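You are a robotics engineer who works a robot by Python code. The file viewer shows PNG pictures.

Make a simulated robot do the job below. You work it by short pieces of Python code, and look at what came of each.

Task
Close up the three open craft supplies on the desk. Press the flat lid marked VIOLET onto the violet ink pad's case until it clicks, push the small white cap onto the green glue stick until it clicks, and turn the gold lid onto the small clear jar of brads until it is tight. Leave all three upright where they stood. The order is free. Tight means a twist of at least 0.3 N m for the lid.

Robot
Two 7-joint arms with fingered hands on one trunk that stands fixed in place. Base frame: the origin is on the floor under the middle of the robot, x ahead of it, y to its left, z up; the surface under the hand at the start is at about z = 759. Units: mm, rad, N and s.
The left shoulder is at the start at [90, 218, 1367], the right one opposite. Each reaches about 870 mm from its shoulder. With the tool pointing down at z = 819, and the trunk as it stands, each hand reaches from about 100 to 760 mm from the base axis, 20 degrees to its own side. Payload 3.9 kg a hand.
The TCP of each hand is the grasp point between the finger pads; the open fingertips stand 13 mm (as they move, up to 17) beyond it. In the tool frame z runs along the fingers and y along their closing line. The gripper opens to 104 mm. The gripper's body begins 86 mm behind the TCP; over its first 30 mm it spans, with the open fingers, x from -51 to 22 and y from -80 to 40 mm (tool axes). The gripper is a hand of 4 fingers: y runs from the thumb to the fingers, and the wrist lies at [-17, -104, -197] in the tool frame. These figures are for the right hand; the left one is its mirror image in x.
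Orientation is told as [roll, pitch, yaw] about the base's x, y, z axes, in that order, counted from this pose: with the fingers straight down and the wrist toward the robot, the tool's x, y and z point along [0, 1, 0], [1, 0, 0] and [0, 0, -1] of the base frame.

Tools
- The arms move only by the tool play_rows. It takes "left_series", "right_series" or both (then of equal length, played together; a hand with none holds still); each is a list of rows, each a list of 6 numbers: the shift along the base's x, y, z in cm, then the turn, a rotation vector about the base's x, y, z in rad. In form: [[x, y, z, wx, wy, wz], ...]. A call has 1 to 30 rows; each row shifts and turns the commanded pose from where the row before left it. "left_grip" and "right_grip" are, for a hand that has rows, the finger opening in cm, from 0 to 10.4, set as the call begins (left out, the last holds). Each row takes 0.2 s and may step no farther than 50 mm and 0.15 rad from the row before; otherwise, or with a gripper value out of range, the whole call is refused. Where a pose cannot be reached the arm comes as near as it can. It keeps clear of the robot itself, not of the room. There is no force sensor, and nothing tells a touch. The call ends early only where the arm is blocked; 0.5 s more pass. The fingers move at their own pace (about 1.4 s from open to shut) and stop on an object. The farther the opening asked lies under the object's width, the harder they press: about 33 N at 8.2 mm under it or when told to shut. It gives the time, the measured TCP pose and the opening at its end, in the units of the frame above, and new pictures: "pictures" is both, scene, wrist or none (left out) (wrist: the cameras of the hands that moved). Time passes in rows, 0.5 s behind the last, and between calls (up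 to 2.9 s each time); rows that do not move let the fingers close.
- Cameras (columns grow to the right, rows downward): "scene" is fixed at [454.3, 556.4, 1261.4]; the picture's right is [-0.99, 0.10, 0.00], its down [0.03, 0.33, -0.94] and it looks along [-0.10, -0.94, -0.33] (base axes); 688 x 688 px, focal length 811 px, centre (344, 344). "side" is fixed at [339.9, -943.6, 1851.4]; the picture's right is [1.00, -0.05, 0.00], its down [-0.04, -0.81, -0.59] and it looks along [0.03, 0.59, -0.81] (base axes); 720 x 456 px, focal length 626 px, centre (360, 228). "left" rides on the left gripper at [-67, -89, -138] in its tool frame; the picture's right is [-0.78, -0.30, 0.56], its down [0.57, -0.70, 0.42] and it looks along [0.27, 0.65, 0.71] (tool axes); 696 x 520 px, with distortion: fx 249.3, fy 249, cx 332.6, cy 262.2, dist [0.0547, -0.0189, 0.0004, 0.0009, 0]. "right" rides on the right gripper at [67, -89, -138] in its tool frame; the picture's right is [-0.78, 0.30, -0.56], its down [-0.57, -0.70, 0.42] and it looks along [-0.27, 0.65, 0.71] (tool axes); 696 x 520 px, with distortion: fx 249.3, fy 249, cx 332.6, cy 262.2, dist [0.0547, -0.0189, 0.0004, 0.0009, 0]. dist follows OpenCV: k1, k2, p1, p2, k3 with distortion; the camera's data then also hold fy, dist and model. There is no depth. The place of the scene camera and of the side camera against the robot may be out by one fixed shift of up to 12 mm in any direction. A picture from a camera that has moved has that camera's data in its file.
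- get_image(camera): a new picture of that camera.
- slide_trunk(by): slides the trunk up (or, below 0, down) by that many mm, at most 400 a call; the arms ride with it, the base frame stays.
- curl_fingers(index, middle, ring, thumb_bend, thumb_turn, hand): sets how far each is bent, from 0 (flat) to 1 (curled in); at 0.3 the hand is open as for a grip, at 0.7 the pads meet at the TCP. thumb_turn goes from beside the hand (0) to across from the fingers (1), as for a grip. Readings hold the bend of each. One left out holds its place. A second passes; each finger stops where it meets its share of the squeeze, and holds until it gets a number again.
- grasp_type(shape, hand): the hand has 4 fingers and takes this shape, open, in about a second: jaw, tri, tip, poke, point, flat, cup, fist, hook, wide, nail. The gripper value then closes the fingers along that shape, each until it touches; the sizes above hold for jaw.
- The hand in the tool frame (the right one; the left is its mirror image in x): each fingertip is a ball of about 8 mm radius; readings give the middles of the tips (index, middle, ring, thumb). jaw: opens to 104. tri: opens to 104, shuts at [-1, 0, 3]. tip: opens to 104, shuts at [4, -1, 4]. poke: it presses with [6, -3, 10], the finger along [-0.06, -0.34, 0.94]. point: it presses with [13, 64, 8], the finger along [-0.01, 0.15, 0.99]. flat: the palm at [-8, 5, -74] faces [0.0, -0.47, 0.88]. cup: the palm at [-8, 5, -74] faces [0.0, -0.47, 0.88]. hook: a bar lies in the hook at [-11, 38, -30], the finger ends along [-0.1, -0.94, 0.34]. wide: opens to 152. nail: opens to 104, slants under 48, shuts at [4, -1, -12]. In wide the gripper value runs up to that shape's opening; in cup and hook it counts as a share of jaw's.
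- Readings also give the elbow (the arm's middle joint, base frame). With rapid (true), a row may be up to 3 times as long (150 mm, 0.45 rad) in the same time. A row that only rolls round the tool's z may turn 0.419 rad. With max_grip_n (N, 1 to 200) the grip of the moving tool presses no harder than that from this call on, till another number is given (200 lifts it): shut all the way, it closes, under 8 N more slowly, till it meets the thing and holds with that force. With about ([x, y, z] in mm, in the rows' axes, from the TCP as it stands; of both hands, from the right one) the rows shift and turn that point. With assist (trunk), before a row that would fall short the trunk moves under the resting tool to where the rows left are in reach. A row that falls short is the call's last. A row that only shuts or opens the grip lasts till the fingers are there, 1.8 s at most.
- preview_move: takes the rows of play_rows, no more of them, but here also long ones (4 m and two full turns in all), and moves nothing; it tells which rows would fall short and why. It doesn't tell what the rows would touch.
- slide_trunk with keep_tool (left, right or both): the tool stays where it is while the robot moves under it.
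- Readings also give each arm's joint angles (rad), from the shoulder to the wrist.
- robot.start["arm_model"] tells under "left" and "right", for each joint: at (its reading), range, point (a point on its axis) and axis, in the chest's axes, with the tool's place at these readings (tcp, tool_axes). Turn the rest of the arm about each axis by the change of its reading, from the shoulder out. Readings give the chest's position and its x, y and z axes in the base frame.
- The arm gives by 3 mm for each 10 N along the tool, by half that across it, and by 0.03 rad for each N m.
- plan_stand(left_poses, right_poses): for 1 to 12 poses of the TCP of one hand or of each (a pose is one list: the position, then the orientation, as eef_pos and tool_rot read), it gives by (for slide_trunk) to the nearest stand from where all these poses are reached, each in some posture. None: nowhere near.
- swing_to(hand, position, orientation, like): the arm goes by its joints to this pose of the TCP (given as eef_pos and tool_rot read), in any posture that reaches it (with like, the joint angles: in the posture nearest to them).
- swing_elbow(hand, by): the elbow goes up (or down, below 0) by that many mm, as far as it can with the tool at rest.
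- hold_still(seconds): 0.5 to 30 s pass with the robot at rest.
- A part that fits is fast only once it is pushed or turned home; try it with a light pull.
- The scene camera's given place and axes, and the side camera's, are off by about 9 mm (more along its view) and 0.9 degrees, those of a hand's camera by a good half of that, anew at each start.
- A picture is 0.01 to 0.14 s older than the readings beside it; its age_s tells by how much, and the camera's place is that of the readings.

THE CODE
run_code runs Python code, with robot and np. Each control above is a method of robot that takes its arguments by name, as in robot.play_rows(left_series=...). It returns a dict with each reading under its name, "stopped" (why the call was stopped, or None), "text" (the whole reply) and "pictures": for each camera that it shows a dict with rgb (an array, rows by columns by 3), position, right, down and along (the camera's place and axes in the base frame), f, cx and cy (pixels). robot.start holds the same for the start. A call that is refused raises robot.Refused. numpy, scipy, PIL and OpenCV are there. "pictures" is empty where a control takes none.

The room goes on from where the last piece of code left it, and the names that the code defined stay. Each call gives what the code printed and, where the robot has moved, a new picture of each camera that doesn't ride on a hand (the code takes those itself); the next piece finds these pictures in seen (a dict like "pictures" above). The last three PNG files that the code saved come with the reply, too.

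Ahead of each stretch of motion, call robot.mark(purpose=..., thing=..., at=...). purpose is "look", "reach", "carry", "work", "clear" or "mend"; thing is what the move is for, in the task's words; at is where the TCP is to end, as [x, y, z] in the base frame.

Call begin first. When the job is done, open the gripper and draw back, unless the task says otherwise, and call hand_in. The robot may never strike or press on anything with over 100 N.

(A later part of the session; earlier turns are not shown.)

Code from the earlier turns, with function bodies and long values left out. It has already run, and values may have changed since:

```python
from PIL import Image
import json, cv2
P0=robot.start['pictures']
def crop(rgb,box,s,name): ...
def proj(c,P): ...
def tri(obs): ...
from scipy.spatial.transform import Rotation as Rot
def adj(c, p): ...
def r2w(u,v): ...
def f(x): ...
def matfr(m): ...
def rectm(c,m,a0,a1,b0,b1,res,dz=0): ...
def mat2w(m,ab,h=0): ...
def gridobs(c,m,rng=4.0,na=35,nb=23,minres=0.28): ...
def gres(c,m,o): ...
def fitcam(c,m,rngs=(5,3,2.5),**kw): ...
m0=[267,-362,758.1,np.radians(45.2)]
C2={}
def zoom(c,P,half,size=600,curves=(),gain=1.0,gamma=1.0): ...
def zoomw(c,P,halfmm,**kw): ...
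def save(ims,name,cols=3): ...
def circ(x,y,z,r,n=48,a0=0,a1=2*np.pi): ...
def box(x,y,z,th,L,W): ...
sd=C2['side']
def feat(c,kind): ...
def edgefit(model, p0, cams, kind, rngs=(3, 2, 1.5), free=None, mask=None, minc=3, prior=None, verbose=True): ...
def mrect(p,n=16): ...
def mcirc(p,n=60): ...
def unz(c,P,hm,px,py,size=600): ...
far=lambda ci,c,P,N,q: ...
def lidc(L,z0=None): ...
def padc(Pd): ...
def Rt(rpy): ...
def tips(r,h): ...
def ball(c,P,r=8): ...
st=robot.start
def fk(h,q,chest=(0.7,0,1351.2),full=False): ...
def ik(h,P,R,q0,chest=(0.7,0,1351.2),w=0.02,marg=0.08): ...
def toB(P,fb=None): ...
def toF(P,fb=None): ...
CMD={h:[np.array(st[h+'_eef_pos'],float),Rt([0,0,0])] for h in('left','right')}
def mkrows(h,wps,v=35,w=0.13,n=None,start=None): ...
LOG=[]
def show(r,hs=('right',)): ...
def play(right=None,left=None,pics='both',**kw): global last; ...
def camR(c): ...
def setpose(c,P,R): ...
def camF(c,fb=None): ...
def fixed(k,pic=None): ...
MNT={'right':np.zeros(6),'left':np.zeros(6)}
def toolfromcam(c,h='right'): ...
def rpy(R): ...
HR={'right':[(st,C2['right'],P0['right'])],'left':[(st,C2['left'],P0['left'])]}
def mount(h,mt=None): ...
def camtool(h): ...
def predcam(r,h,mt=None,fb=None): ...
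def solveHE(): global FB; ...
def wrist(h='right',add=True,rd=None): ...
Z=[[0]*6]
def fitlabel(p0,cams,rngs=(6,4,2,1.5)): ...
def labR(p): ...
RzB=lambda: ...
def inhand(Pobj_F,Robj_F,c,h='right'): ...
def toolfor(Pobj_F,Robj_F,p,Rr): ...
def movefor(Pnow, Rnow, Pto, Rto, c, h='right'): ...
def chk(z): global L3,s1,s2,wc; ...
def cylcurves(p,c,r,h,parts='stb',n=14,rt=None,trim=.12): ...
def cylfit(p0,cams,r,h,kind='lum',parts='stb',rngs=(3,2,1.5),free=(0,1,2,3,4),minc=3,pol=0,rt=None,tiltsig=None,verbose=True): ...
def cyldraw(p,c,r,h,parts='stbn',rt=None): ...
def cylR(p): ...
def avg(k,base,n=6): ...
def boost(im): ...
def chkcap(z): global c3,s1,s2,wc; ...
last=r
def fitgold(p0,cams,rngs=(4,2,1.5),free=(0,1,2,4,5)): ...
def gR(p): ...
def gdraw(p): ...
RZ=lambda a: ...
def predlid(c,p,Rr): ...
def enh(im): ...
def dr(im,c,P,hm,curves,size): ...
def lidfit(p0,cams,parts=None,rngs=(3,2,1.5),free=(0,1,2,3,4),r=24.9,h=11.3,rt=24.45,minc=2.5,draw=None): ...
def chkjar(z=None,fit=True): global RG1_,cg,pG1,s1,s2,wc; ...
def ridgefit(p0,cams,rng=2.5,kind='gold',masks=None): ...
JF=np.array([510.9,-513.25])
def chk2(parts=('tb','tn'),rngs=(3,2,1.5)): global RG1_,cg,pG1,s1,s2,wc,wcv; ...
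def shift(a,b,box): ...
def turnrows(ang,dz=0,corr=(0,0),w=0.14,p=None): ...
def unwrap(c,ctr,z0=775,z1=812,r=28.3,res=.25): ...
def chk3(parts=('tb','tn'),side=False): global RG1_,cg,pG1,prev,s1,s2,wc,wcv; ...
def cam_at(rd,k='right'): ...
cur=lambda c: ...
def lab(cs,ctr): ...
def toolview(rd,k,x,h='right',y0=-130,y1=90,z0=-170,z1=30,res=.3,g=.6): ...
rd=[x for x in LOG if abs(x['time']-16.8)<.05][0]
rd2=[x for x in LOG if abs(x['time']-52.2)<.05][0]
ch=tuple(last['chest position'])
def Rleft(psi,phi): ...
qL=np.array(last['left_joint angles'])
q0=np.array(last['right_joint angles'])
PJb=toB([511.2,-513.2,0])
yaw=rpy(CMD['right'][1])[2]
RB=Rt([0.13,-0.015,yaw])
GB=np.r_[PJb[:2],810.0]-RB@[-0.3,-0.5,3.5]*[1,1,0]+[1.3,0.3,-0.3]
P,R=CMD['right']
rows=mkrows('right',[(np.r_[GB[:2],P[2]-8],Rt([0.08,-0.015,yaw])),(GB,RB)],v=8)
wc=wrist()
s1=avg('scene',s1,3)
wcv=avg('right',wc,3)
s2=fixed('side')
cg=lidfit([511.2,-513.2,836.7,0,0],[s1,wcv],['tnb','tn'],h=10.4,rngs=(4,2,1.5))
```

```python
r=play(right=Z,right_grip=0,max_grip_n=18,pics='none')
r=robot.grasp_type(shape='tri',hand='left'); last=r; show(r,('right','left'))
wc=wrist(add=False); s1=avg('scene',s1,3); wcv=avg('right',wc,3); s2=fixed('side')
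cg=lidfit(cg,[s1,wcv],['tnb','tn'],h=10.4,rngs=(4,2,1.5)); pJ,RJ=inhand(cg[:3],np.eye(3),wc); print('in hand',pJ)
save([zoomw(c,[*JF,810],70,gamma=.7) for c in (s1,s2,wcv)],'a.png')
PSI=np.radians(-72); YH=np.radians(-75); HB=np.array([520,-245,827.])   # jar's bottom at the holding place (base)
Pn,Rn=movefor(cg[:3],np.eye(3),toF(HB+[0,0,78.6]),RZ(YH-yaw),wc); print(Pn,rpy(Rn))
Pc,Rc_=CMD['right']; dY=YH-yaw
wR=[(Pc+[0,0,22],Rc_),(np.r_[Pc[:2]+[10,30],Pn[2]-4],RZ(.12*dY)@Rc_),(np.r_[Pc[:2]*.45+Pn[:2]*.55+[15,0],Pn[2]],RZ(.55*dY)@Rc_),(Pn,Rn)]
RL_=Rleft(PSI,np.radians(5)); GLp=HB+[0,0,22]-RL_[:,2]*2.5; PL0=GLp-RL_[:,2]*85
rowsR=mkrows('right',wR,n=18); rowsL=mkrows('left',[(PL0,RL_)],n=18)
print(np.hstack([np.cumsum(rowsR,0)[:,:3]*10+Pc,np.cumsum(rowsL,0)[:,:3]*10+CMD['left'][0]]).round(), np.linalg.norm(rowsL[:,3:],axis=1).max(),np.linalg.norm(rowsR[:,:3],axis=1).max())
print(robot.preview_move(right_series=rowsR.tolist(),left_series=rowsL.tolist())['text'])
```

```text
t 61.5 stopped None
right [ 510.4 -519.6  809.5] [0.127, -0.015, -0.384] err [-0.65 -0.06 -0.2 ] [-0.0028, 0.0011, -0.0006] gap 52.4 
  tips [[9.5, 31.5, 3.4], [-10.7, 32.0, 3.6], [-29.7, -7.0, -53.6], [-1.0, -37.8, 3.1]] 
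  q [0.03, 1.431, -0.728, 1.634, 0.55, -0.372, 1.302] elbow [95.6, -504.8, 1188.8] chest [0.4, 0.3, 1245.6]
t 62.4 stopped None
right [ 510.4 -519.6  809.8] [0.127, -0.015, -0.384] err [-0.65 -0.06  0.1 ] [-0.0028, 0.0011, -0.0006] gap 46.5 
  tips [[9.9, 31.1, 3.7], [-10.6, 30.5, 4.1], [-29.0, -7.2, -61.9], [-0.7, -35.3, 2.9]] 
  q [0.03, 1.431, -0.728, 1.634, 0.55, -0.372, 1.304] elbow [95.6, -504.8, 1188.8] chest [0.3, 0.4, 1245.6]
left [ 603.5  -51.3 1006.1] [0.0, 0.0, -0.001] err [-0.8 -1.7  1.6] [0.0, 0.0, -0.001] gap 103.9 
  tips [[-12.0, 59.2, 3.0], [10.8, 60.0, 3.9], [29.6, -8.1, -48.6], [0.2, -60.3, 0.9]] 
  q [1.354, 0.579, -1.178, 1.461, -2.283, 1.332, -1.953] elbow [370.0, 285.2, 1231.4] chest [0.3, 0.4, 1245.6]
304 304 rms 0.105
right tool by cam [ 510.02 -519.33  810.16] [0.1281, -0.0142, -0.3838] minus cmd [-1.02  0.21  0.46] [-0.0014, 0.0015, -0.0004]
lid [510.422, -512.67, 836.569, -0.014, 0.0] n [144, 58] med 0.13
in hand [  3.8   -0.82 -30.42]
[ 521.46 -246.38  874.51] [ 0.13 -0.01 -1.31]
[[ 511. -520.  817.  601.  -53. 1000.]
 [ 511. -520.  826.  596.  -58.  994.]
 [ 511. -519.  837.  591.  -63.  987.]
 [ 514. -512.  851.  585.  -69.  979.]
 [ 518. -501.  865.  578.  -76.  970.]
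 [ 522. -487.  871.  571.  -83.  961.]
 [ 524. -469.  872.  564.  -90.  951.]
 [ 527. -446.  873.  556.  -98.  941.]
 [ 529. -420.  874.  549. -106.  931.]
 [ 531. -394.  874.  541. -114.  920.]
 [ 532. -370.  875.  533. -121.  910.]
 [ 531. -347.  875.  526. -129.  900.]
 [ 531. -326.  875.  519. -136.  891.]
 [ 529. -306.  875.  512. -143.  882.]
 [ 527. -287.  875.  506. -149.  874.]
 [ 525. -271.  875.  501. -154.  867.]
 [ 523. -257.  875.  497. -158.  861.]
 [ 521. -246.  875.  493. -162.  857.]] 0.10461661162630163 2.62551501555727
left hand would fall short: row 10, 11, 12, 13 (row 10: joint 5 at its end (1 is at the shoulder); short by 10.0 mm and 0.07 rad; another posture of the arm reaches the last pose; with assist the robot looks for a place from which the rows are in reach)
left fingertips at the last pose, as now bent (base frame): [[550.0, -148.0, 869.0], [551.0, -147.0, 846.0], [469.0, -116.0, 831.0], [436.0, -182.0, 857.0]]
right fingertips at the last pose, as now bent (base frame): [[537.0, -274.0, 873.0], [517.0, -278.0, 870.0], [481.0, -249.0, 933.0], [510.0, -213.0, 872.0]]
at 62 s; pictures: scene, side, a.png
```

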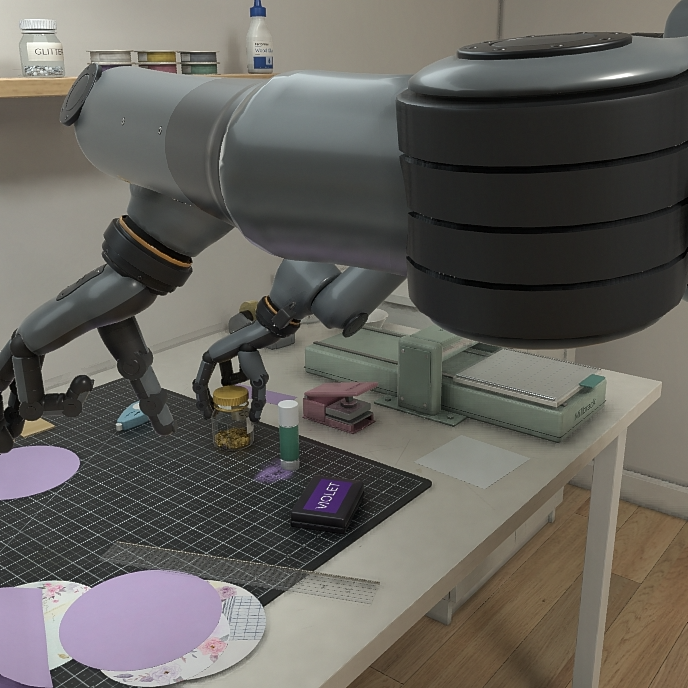

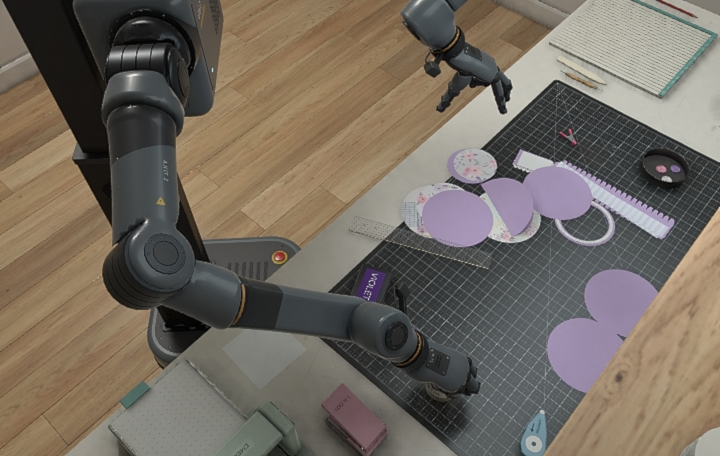

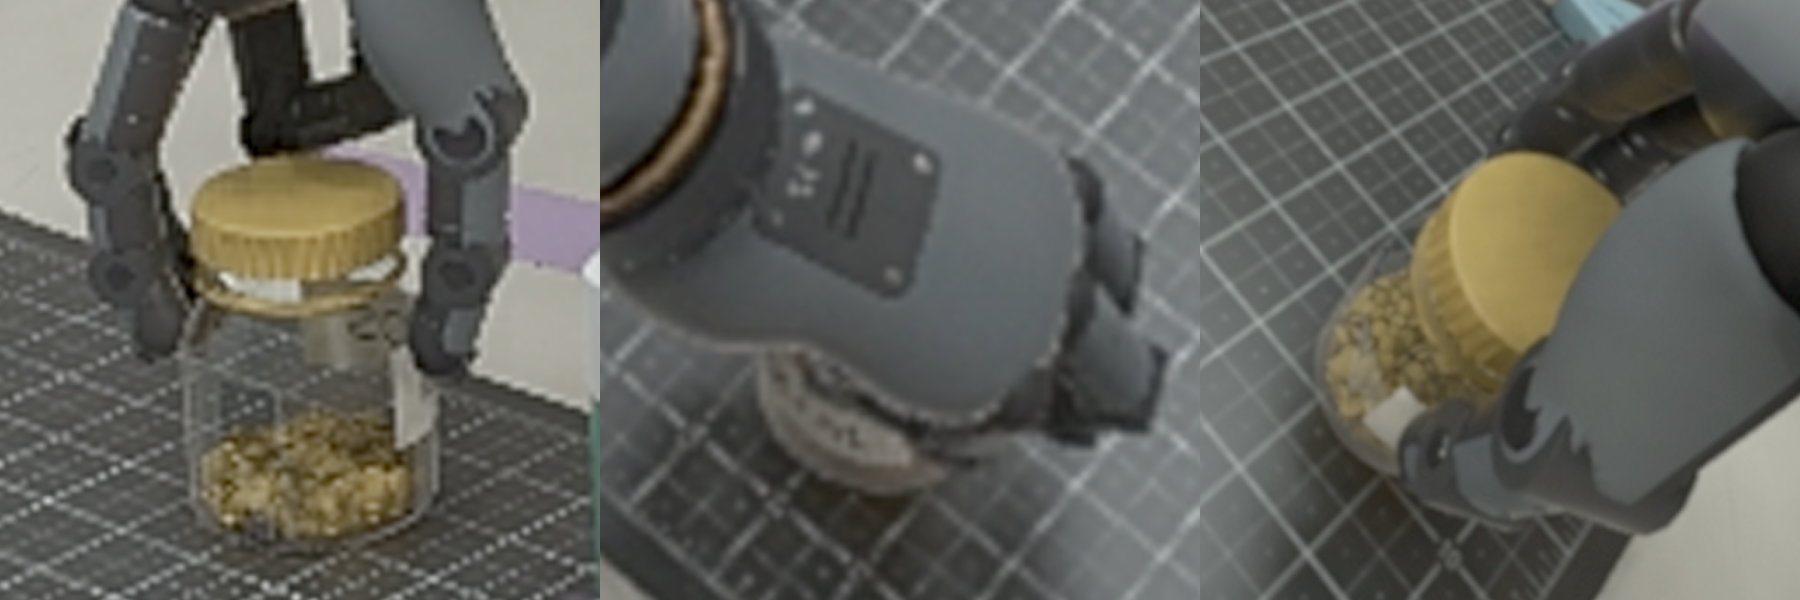

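```python
ch=tuple(last['chest position']); qL=np.array(last['left_joint angles'])
rng_=np.random.default_rng(0); sols=[]
for i in range(14):
    q0=np.r_[rng_.uniform([0.2,0,-2,.5],[1.2,1,0,1.5]),rng_.uniform(-2.5,2.5),rng_.uniform(-1,1),rng_.uniform(-2.5,2.5)]
    q,e=ik('left',GLp,RL_,q0,ch)
    if e<.5: print(q,fk('left',q,ch,True)[2][3].round())
P0l,R0l=CMD['left']; rv=Rot.from_matrix(RL_@R0l.T).as_rotvec()
for dv in([0,0,0],[0,0,-.25],[0,0,.25],[0,.25,0],[0,-.25,0],[0,0,-.45],[0,0,.45],[0,.45,0],[0,-.45,0]):
    for fp in(.5,.8):
        Rm=Rot.from_rotvec(dv).as_matrix()@Rot.from_rotvec(.55*rv).as_matrix()@R0l
        rl=mkrows('left',[(P0l+fp*(PL0-P0l)*[1,1,1],Rm),(PL0,RL_)],n=18)
        ap=[[*(RL_[:,2]*8.5/4),0,0,0]]*4
        t=robot.preview_move(left_series=rl.tolist()+ap)['text']; print(dv,fp,np.linalg.norm(rl[:,3:],axis=1).max().round(2),t[:110].replace('\n',' | '))
```

```text
[ 0.83  0.1  -1.56  1.25  2.2   0.88  0.38] [ 291.  195. 1048.]
[ 0.26 -0.11 -0.7   0.95 -2.61 -0.33 -2.04] [162. 167. 975.]
[ 0.53  0.03 -1.22  0.87 -1.74 -0.6  -2.33] [225. 191. 998.]
[ 0.03 -0.32 -0.66  1.21  0.85  0.14  0.44] [101. 115. 978.]
[ 0.22 -0.14 -0.63  0.98 -2.78 -0.29 -1.94] [154. 162. 973.]
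[ 0.49  0.01 -1.15  0.87 -1.84 -0.56 -2.31] [217. 189. 994.]
[ 0.56  0.04 -1.29  0.86 -1.66 -0.63 -2.33] [ 233.  192. 1002.]
[ 0.5   0.02 -1.18  0.87 -1.8  -0.58 -2.32] [220. 190. 995.]
[ 0.88  0.06 -1.83  0.89 -1.07 -0.9  -2.26] [ 291.  182. 1051.]
[ 0.11 -0.23 -0.47  1.12  2.78 -0.18 -1.43] [125. 142. 972.]
[ 0.03 -0.32 -0.66  1.21  0.85  0.14  0.44] [101. 115. 978.]
[ 0.03 -0.32 -0.66  1.21  0.85  0.14  0.44] [101. 115. 978.]
[ 0.03 -0.32 -0.66  1.21  0.85  0.14  0.44] [101. 115. 978.]
[ 0.03 -0.31 -0.66  1.22  0.9   0.13  0.41] [102. 116. 977.]
[0, 0, 0] 0.5 0.11 left hand would fall short: row 10, 11 (row 10: joint 5 at its end (1 is at the shoulder); short by 8.0 mm and
[0, 0, 0] 0.8 0.11 left hand would fall short: row 9, 10, 11, 12, 13, 14, 15, 16, 17 (row 9: joint 5 at its end (1 is at the shou
[0, 0, -0.25] 0.5 0.1 every row is in reach | left fingertips at the last pose, as now bent (base frame): [[576.0, -228.0, 861.0], [57
[0, 0, -0.25] 0.8 0.1 every row is in reach | left fingertips at the last pose, as now bent (base frame): [[576.0, -228.0, 861.0], [57
[0, 0, 0.25] 0.5 0.11 left hand would fall short: row 13, 14, 15, 16, 17, 18 (row 13: the arm would meet the robot's body; short by 
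[0, 0, 0.25] 0.8 0.11 left hand would fall short: row 13, 14, 15, 16, 17, 18 (row 13: the arm would meet the robot's body; short by 
[0, 0.25, 0] 0.5 0.1 every row is in reach | left fingertips at the last pose, as now bent (base frame): [[576.0, -228.0, 861.0], [57
[0, 0.25, 0] 0.8 0.1 every row is in reach | left fingertips at the last pose, as now bent (base frame): [[577.0, -228.0, 861.0], [57
[0, -0.25, 0] 0.5 0.11 left hand would fall short: row 8, 9, 10, 11, 12, 13, 14, 15, 16, 17, 18 (row 8: the arm would meet the robot'
[0, -0.25, 0] 0.8 0.11 left hand would fall short: row 9, 10, 11, 12, 13, 14, 15, 16, 17, 18 (row 9: the arm would meet the robot's b
[0, 0, -0.45] 0.5 0.11 every row is in reach | left fingertips at the last pose, as now bent (base frame): [[576.0, -228.0, 861.0], [57
[0, 0, -0.45] 0.8 0.11 every row is in reach | left fingertips at the last pose, as now bent (base frame): [[576.0, -228.0, 861.0], [57
[0, 0, 0.45] 0.5 0.12 left hand would fall short: row 14, 15, 16, 17, 18 (row 14: the arm would meet the robot's body; short by 5.0 
[0, 0, 0.45] 0.8 0.12 left hand would fall short: row 15, 16, 17, 18, 21, 22 (row 15: the arm would meet the robot's body; short by 
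[0, 0.45, 0] 0.5 0.11 every row is in reach | left fingertips at the last pose, as now bent (base frame): [[576.0, -228.0, 861.0], [57
[0, 0.45, 0] 0.8 0.11 every row is in reach | left fingertips at the last pose, as now bent (base frame): [[576.0, -228.0, 861.0], [57
[0, -0.45, 0] 0.5 0.12 left hand would fall short: row 8, 9, 10, 11, 12, 13, 14, 15, 16, 17, 18 (row 8: the arm would meet the robot'
[0, -0.45, 0] 0.8 0.12 left hand would fall short: row 8, 9, 10, 11, 12, 13, 14, 15, 16, 17, 18 (row 8: the arm would meet the robot'
at 62 s; pictures: scene, side
```

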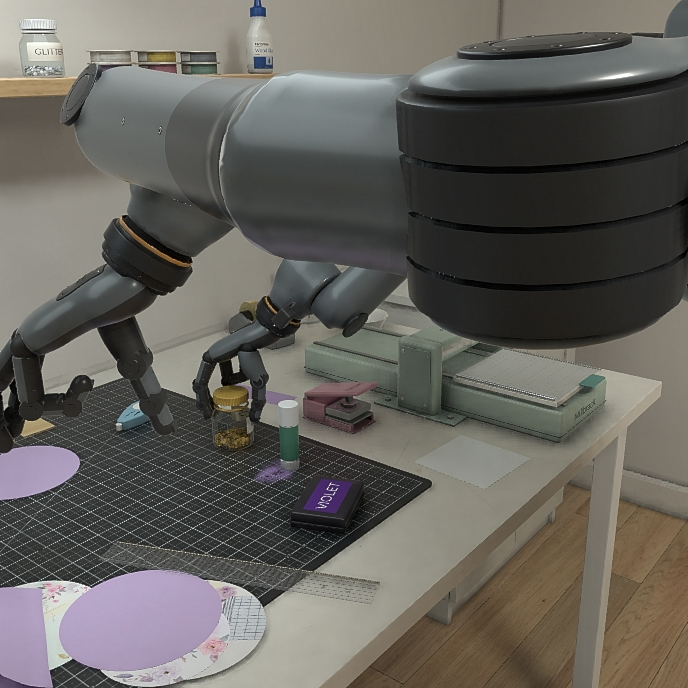

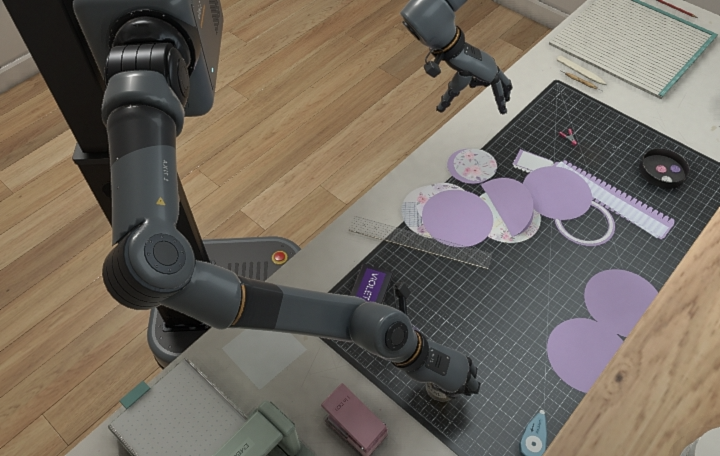

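```python
Rm=Rot.from_rotvec([0,.25,-.2]).as_matrix()@Rot.from_rotvec(.55*rv).as_matrix()@R0l
rowsL=mkrows('left',[(P0l+.5*(PL0-P0l),Rm),(PL0,RL_)],n=18)
t=robot.preview_move(right_series=rowsR.tolist(),left_series=rowsL.tolist())['text']; print(t[:200])
assert t.startswith('every row')
robot.mark(purpose='carry',thing='small clear jar of brads',at=Pn.round(1).tolist())
r=play(right=rowsR,left=rowsL,left_grip=8.0)
wc=wrist(); wl=wrist('left'); s1=avg('scene',s1,3); wcv=avg('right',wc,3); s2=fixed('side')
HF=toF(HB)
pp=predlid(wc,pJ,RJ); print(pp)
crop(wl['rgb'],(0,0,696,520),2,'b.png')
save([zoomw(c,HF+[0,0,45],90,gamma=.7,curves=[circ(*pp[:3],24.45)]) for c in (s1,s2,wcv)],'a.png')
```

```text
every row is in reach
left fingertips at the last pose, as now bent (base frame): [[550.0, -148.0, 869.0], [551.0, -147.0, 846.0], [470.0, -116.0, 831.0], [436.0, -182.0, 857.0]]
right fingertips at t
t 66.5 stopped None
right [ 518.7 -246.6  874.3] [0.133, -0.016, -1.308] err [-2.76 -0.22 -0.21] [-0.0002, -0.0032, 0.001] gap 46.7 
  tips [[10.3, 30.0, 4.3], [-10.6, 30.5, 4.1], [-30.1, -4.7, -64.7], [-0.7, -35.3, 2.9]] 
  q [0.408, 0.773, -0.871, 1.948, 0.208, -1.901, 2.241] elbow [200.4, -398.4, 1057.5] chest [0.1, -0.2, 1245.8]
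left [ 492.8 -162.5  856.5] [-1.478, -0.003, 0.311] err [-0.26 -0.4  -0.13] [0.0062, -0.0012, -0.0032] gap 78.6 
  tips [[-11.2, 48.0, 4.8], [11.1, 46.8, 4.0], [29.9, -7.3, -54.2], [0.9, -48.3, 2.4]] 
  q [0.079, 0.131, -0.714, 1.314, -2.632, -0.225, -1.969] elbow [117.4, 242.0, 961.0] chest [0.1, -0.2, 1245.8]
396 396 rms 0.127
FB [-1.0409, -5.7494, 4.1959, -0.0028] mnt [2.1429, 1.1073, -5.2194, 0.0006, 0.0012, 0.0015] cost 42.9 198
right tool by cam [ 519.5  -247.22  874.62] [0.1328, -0.0157, -1.3069] minus cmd [-1.96 -0.83  0.11] [0.0, -0.0029, 0.0022]
92 67 rms 0.213
FB [-1.6301, -2.9251, 5.2207, -0.012] mnt [0.2911, -0.5708, -7.0787, -0.0044, 0.0052, 0.008] cost 338.3 210
left tool by cam [ 489.   -166.45  855.05] [-1.4841, -0.0137, 0.3166] minus cmd [-4.07 -4.36 -1.58] [0.0037, -0.0132, 0.0024]
[ 518.2  -241.44  899.79   -0.     -0.01]
at 66 s; pictures: scene, side, b.png, a.png
```

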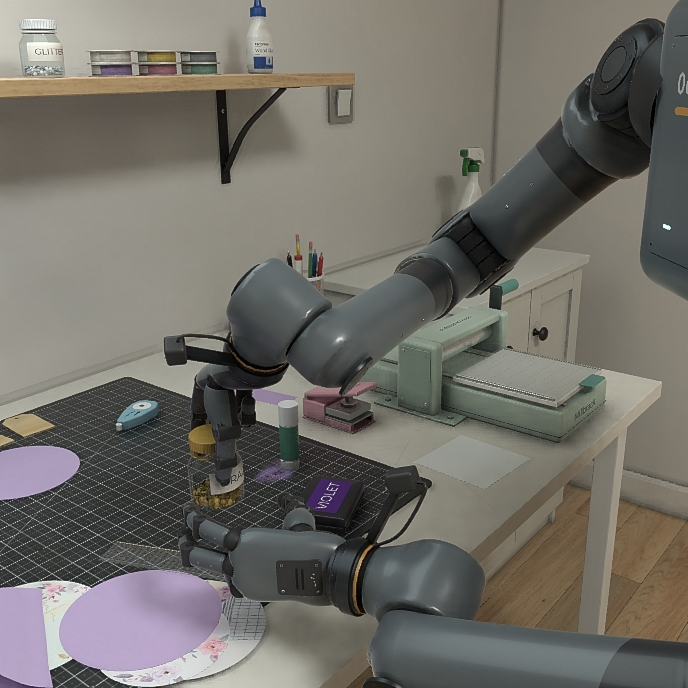

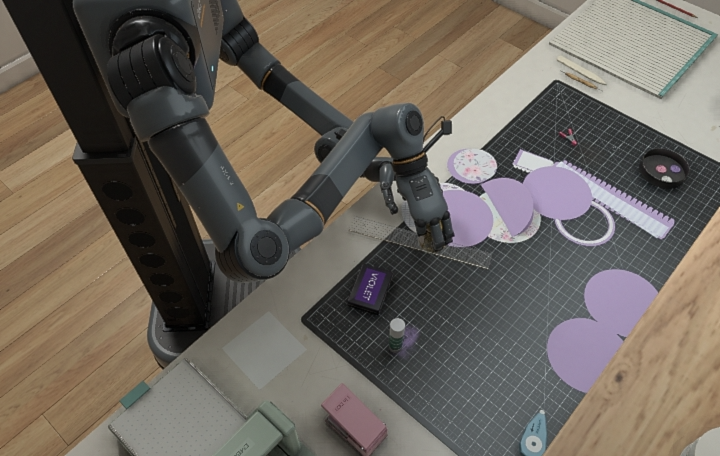

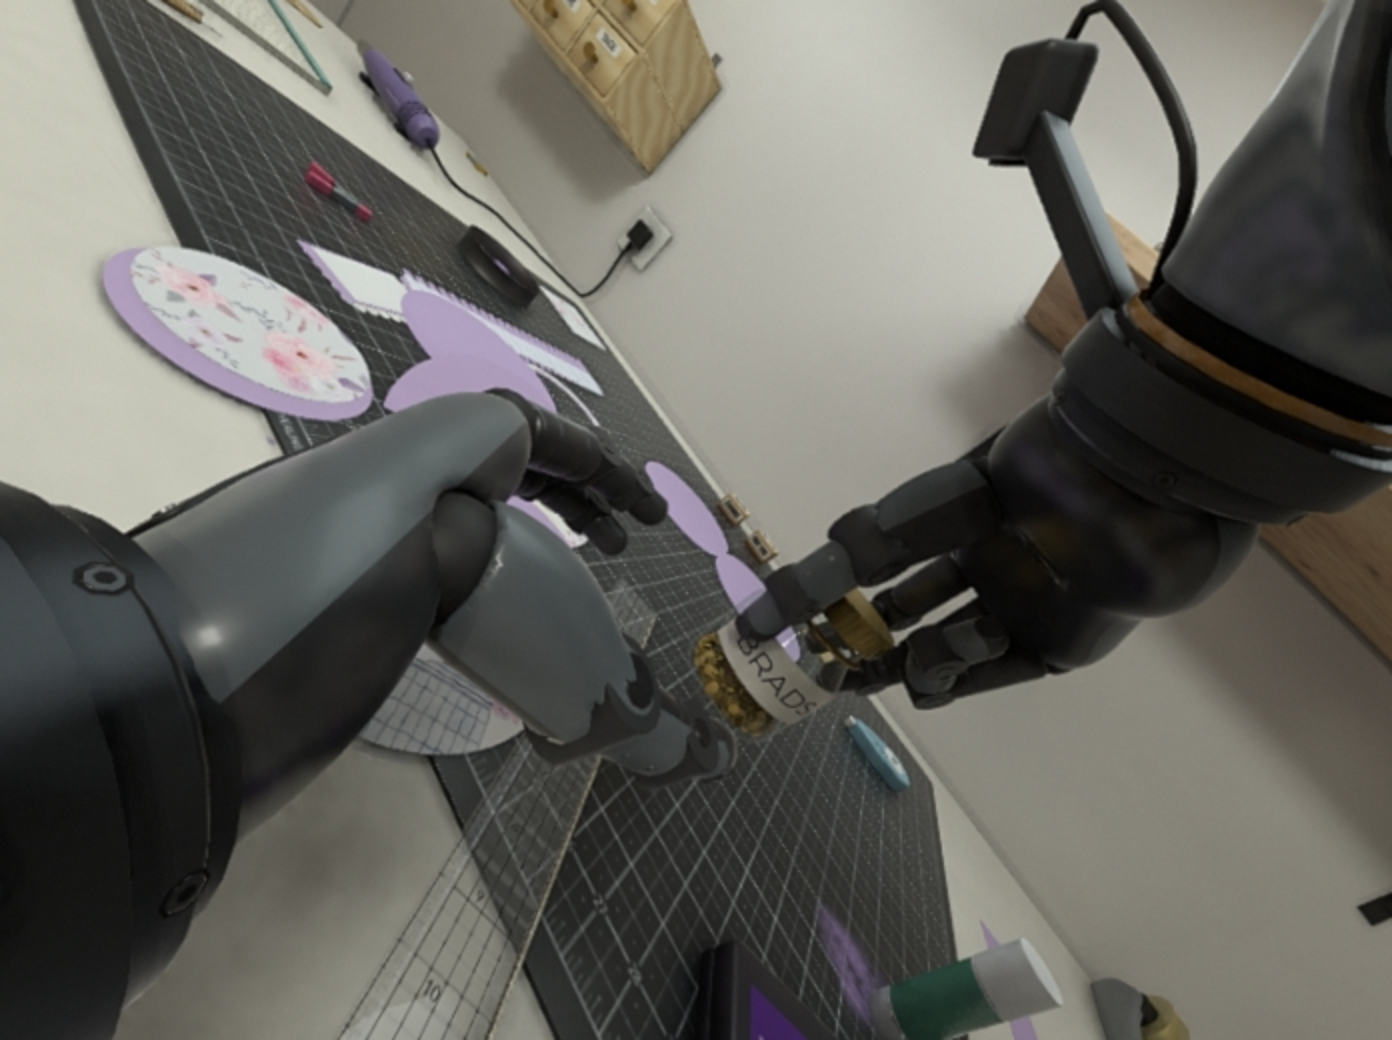

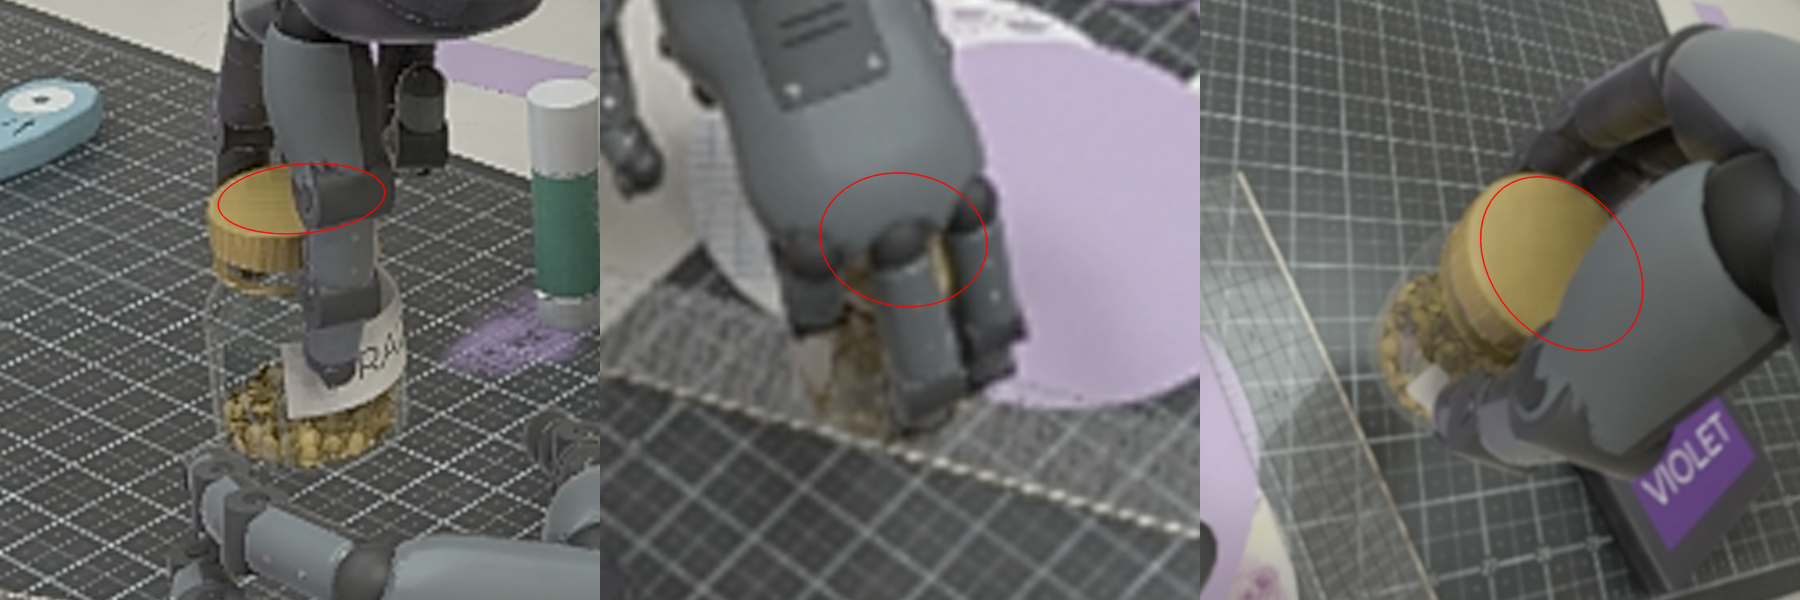

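```python
HR['left'].pop(); solveHE(); print(MNT['left'])
g=robot.get_image(camera='left')['pictures']['left']
c0=predcam(last,'left'); c0['rgb']=avg('left',c0,3)['rgb']
Image.fromarray(rectm(c0,m0,-30,470,-30,420,0.5)).save('b.png')
best=None
for i in range(10):
    p=np.r_[rng_.normal(0,1.5,3),rng_.normal(0,.005,3)]*(i>0)
    try:
        c,o=fitcam(adj(c0,p),m0,rngs=(6,4,3,2.5),minres=.3)
        if best is None or len(o)>best[0]: best=(len(o),c)
        print('   ',c['position']-c0['position'])
    except Exception as e: print(e)
wl=best[1]
pp=predlid(wc,pJ,RJ); print(pp)
cg=lidfit(pp,[s1,wcv],['tnb','tn'],h=10.4); print(inhand(cg[:3],cylR(cg),wc)[0])
save([zoomw(c,HF+[0,0,45],70,gamma=.7,curves=[circ(*cg[:3],24.45),circ(cg[0],cg[1],cg[2]-78.5,28)]) for c in (s1,wl,wcv)],'a.png')
```

```text
FB [-1.0409, -5.7494, 4.1959, -0.0028] mnt [2.1429, 1.1073, -5.2194, 0.0006, 0.0012, 0.0015] cost 42.9 198
[  5.14 -10.13  -2.42  -0.01   0.    -0.  ]
200 200 rms 0.152
    [ -0.7  -11.51  -8.66]
198 198 rms 0.159
    [ -0.8  -11.56  -8.83]
96 81 rms 0.304
    [8.07 9.64 4.28]
249 249 rms 0.145
    [  8.24 -20.6   -8.93]
200 200 rms 0.152
    [ -0.7  -11.52  -8.66]
92 79 rms 0.302
    [8.38 9.71 4.82]
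216 216 rms 0.147
    [  8.11 -20.78  -9.42]
96 81 rms 0.304
    [8.07 9.64 4.28]
200 200 rms 0.152
    [ -0.7  -11.52  -8.66]
199 199 rms 0.146
    [ -0.71 -11.51  -8.67]
[ 519.71 -239.82  901.06   -0.     -0.  ]
code25:4: RuntimeWarning: invalid value encountered in arccos
  v=c['position']-top; d=v-(v@a)*a; D=np.linalg.norm(d); e1=d/D; e2=np.cross(a,e1); ph=np.arccos(r/D)
lid [520.896, -239.113, 900.458, -0.024, 0.02] n [78, 62] med 0.2
[  5.04  -1.19 -29.65]
at 66 s; pictures: b.png, a.png
```

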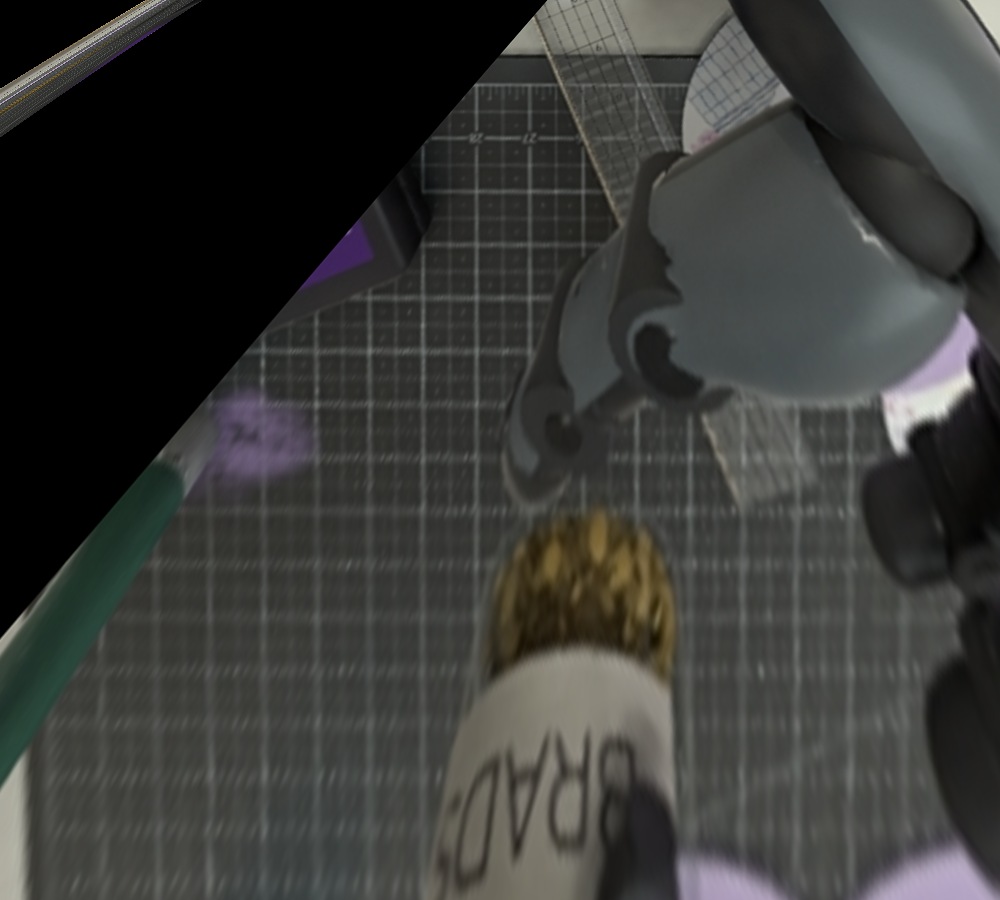

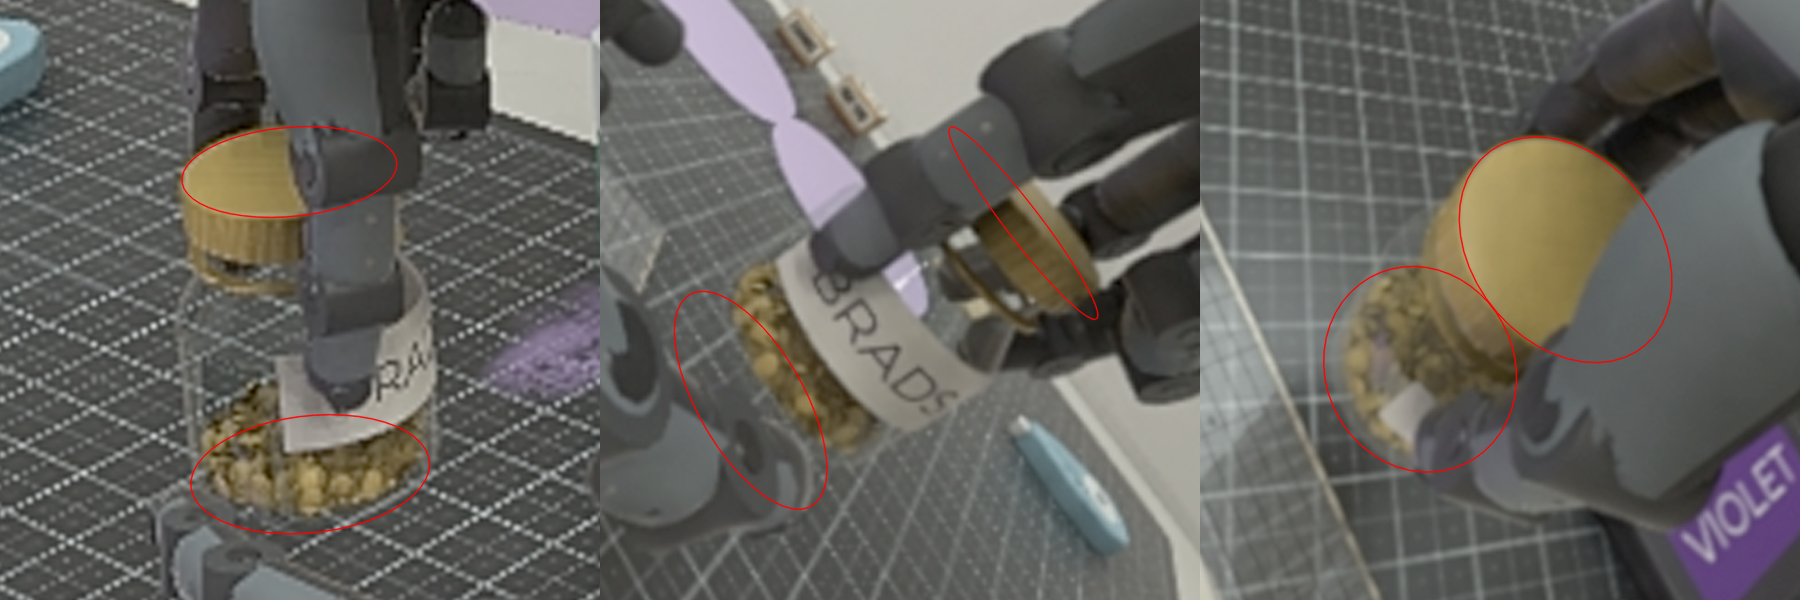

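```python
# unique marks, found in the left picture through its rectified view
def m_from_rect(u,v): return mat2w(m0,[-30+u*.5,-30+v*.5])[0]
ims=[rectm(c,m0,-30,470,-30,420,0.5) for c in (sd,)]
cands=[adj(c0,np.zeros(6))]
cA=setpose(wl,wl['position']-(np.array([8.24,-20.6,-8.93])-np.array([-.7,-11.5,-8.66])),camR(wl)); cA,o=fitcam(cA,m0,rngs=(3,2.5),minres=.3)
save([ims[0],rectm(cA,m0,-30,470,-30,420,0.5)],'a.png',2)
save([rectm(C2['left'],m0,200,700,-30,420,0.5),rectm(sd,m0,200,700,-30,420,0.5)],'b.png',2)
save([zoomw(c,HF+[0,0,45],70,gamma=.7,curves=[circ(*cg[:3],24.45),circ(cg[0],cg[1],cg[2]-78.5,28)]) for c in (cA,)],'c.png',1)
```

```text
200 200 rms 0.153
at 66 s; pictures: a.png, b.png, c.png
```

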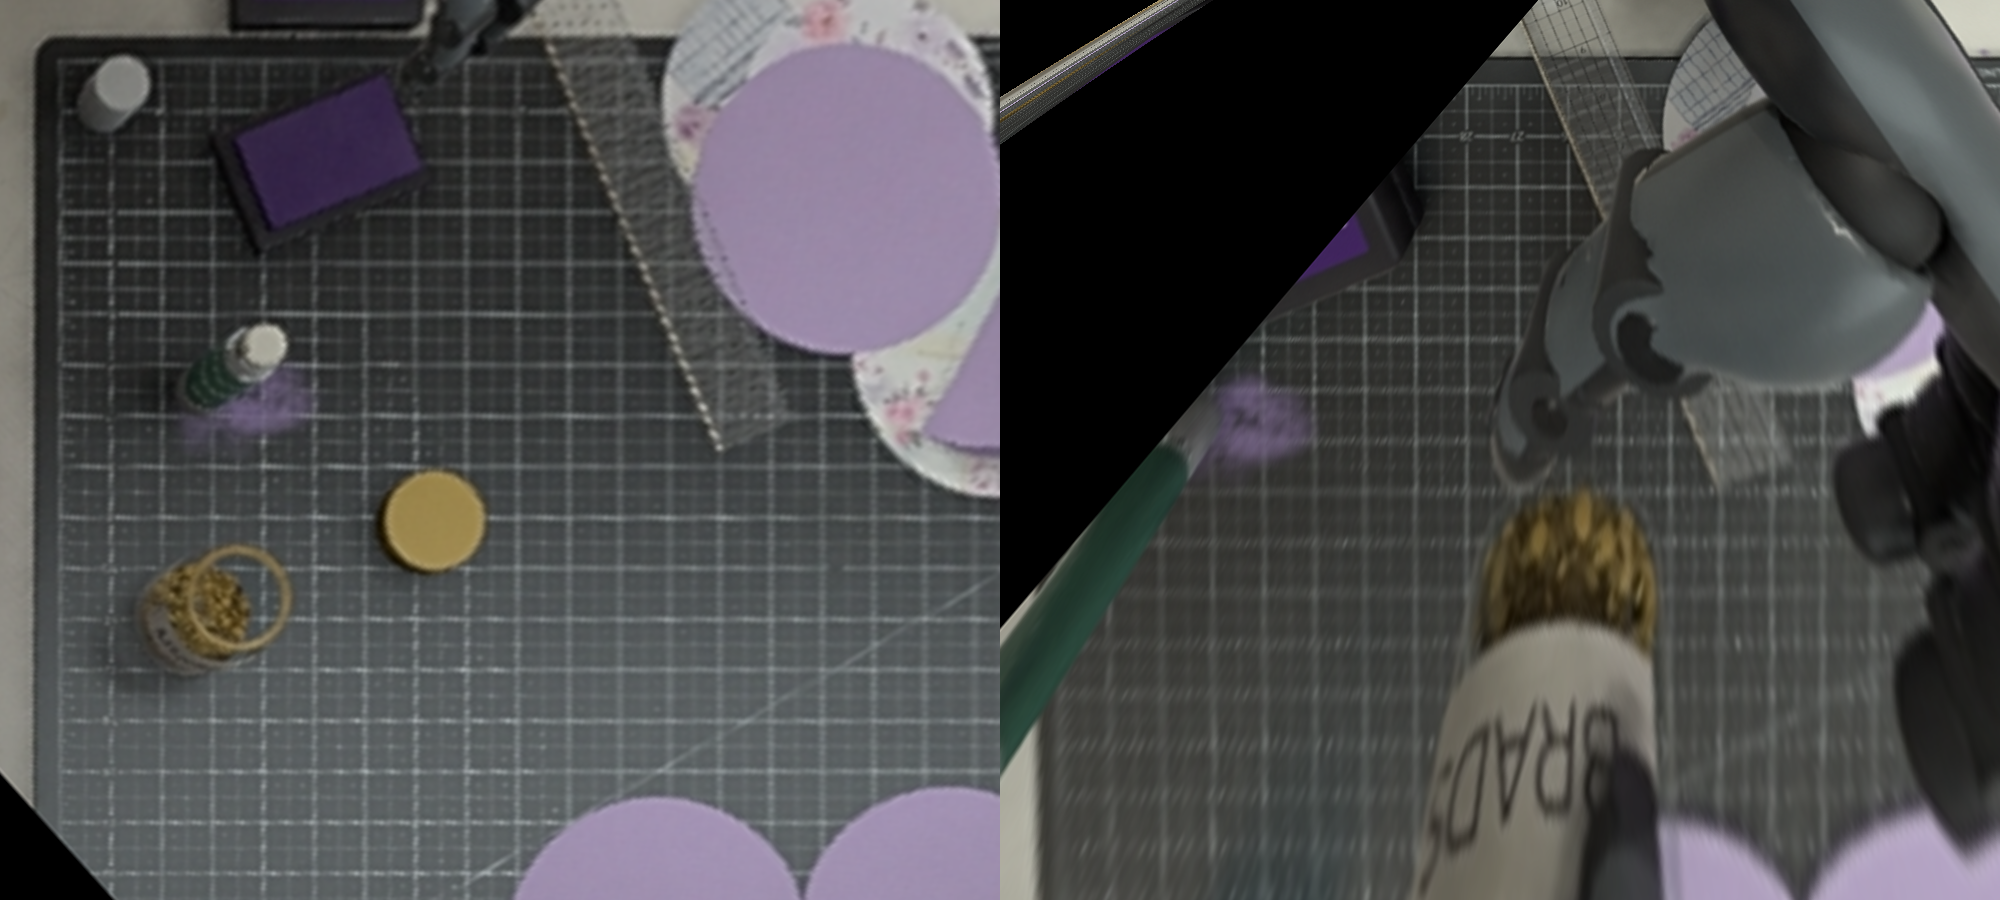

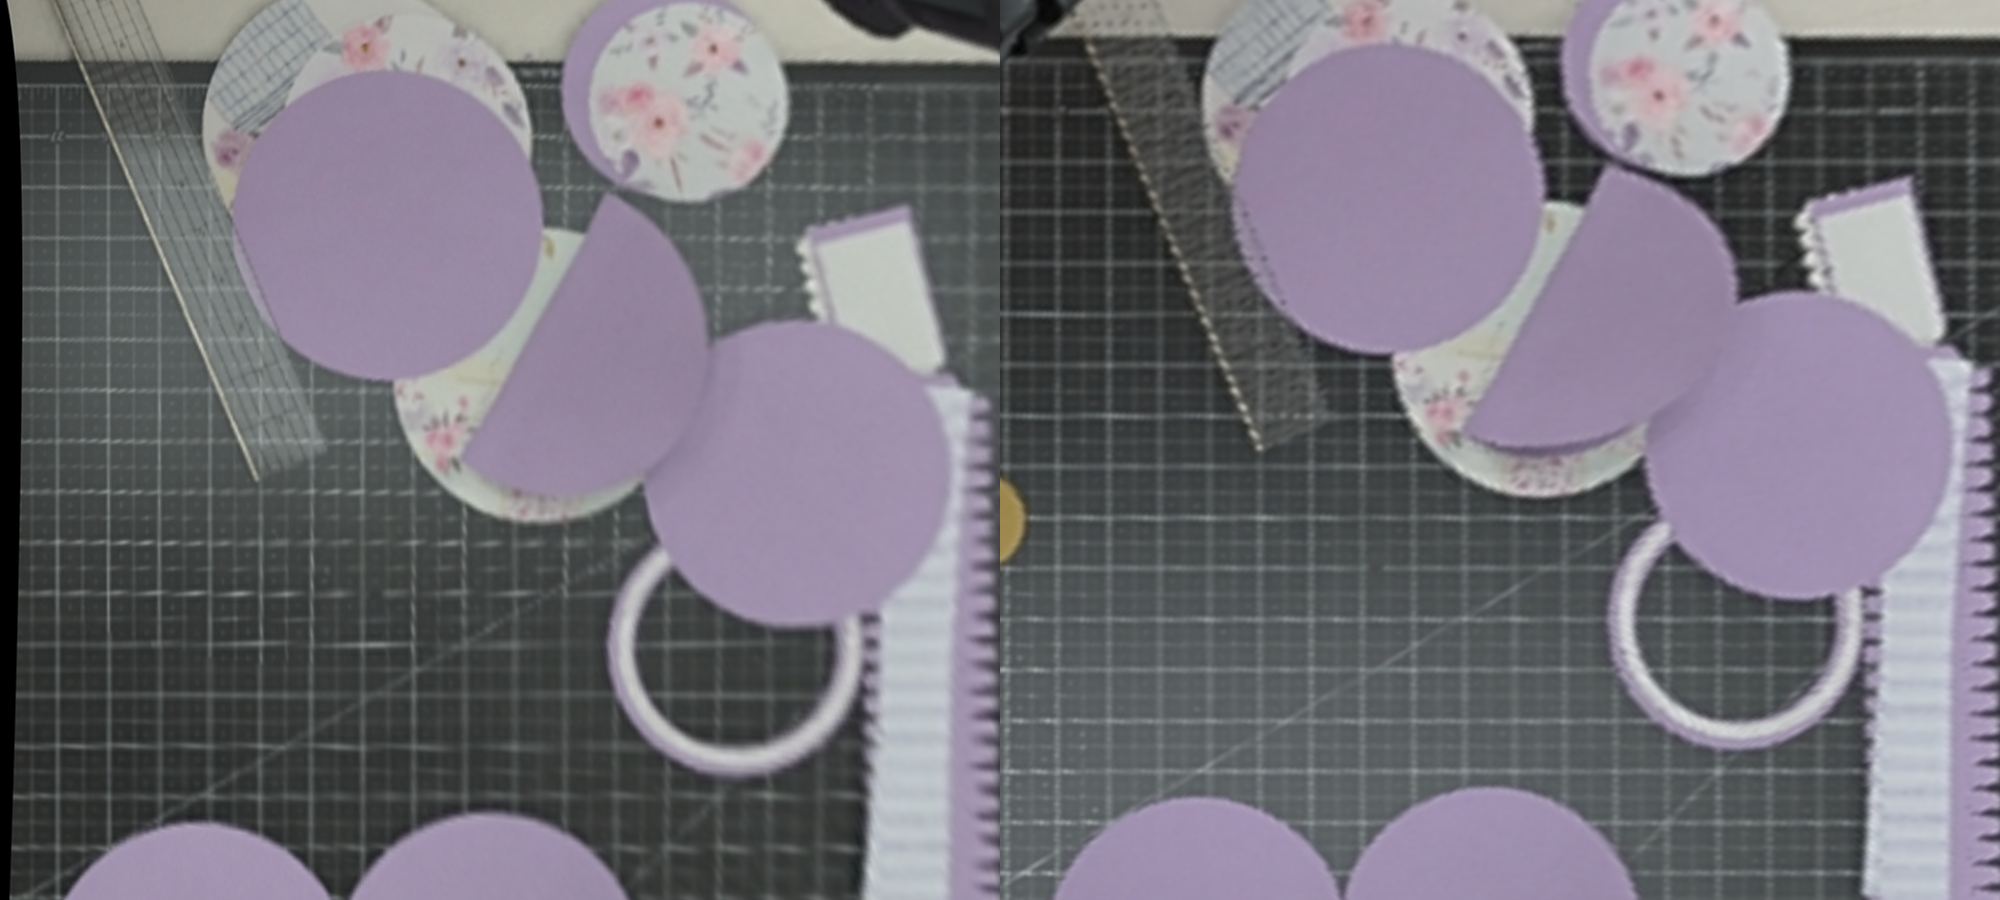

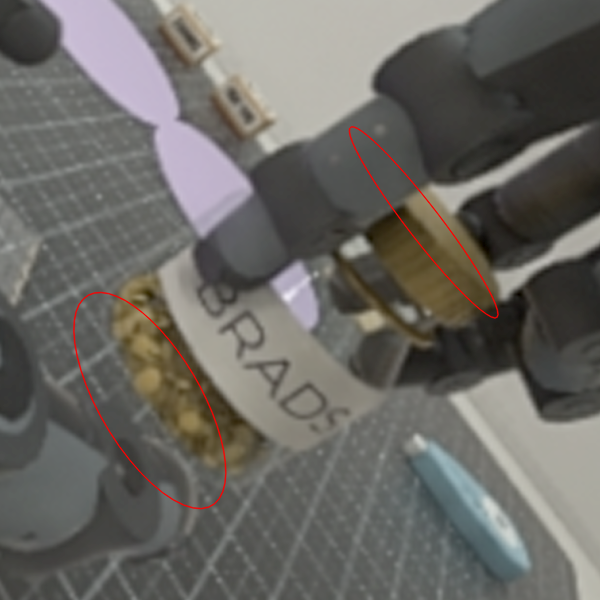

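```python
_,ea,eb=matfr(m0)
C2['left'],_=fitcam(setpose(C2['left'],C2['left']['position']-12.7*eb,camR(C2['left'])),m0,rngs=(3,2.5))
wl,_=fitcam(setpose(cA,cA['position']-12.7*eb,camR(cA)),m0,rngs=(3,2.5))
HR['left']=[(st,C2['left'],P0['left']),(last,wl,g)]; solveHE(); print(MNT['left'])
Pl,Rl=toolfromcam(wl,'left'); print(Pl,rpy(Rl),'minus cmd',Pl-CMD['left'][0])
cg=lidfit(pp,[s1,wcv,wl],['tnb','tn','tb'],h=10.4); print(inhand(cg[:3],cylR(cg),wc)[0])
ax=cylR(cg)[:,2]
def jarcurves(p): 
    R=cylR(p); return [ (circ(0,0,z,r)@R.T+p[:3]) for z,r in[(0,24.45),(-18,22.7),(-30,28.5),(-48,28.5),(-76,28.5)]]
save([zoomw(c,HF+[0,0,45],62,gamma=.7,curves=jarcurves(cg)) for c in (s1,wl,wcv)],'a.png')
```

```text
477 477 rms 0.144
260 260 rms 0.142
FB [-1.0411, -5.6384, 4.0931, -0.0032] mnt [1.9916, 1.0858, -5.1796, 0.0004, 0.0014, 0.0018] cost 41.8 210
[ 0.81  1.68 -5.81 -0.01  0.   -0.  ]
[ 492.08 -162.9   856.71] [-1.48 -0.    0.31] minus cmd [-0.99 -0.8   0.08]
lid [520.85, -238.982, 900.568, -0.029, 0.01] n [78, 62, 51] med 0.26
[  5.13  -1.36 -29.66]
at 66 s; pictures: a.png
```

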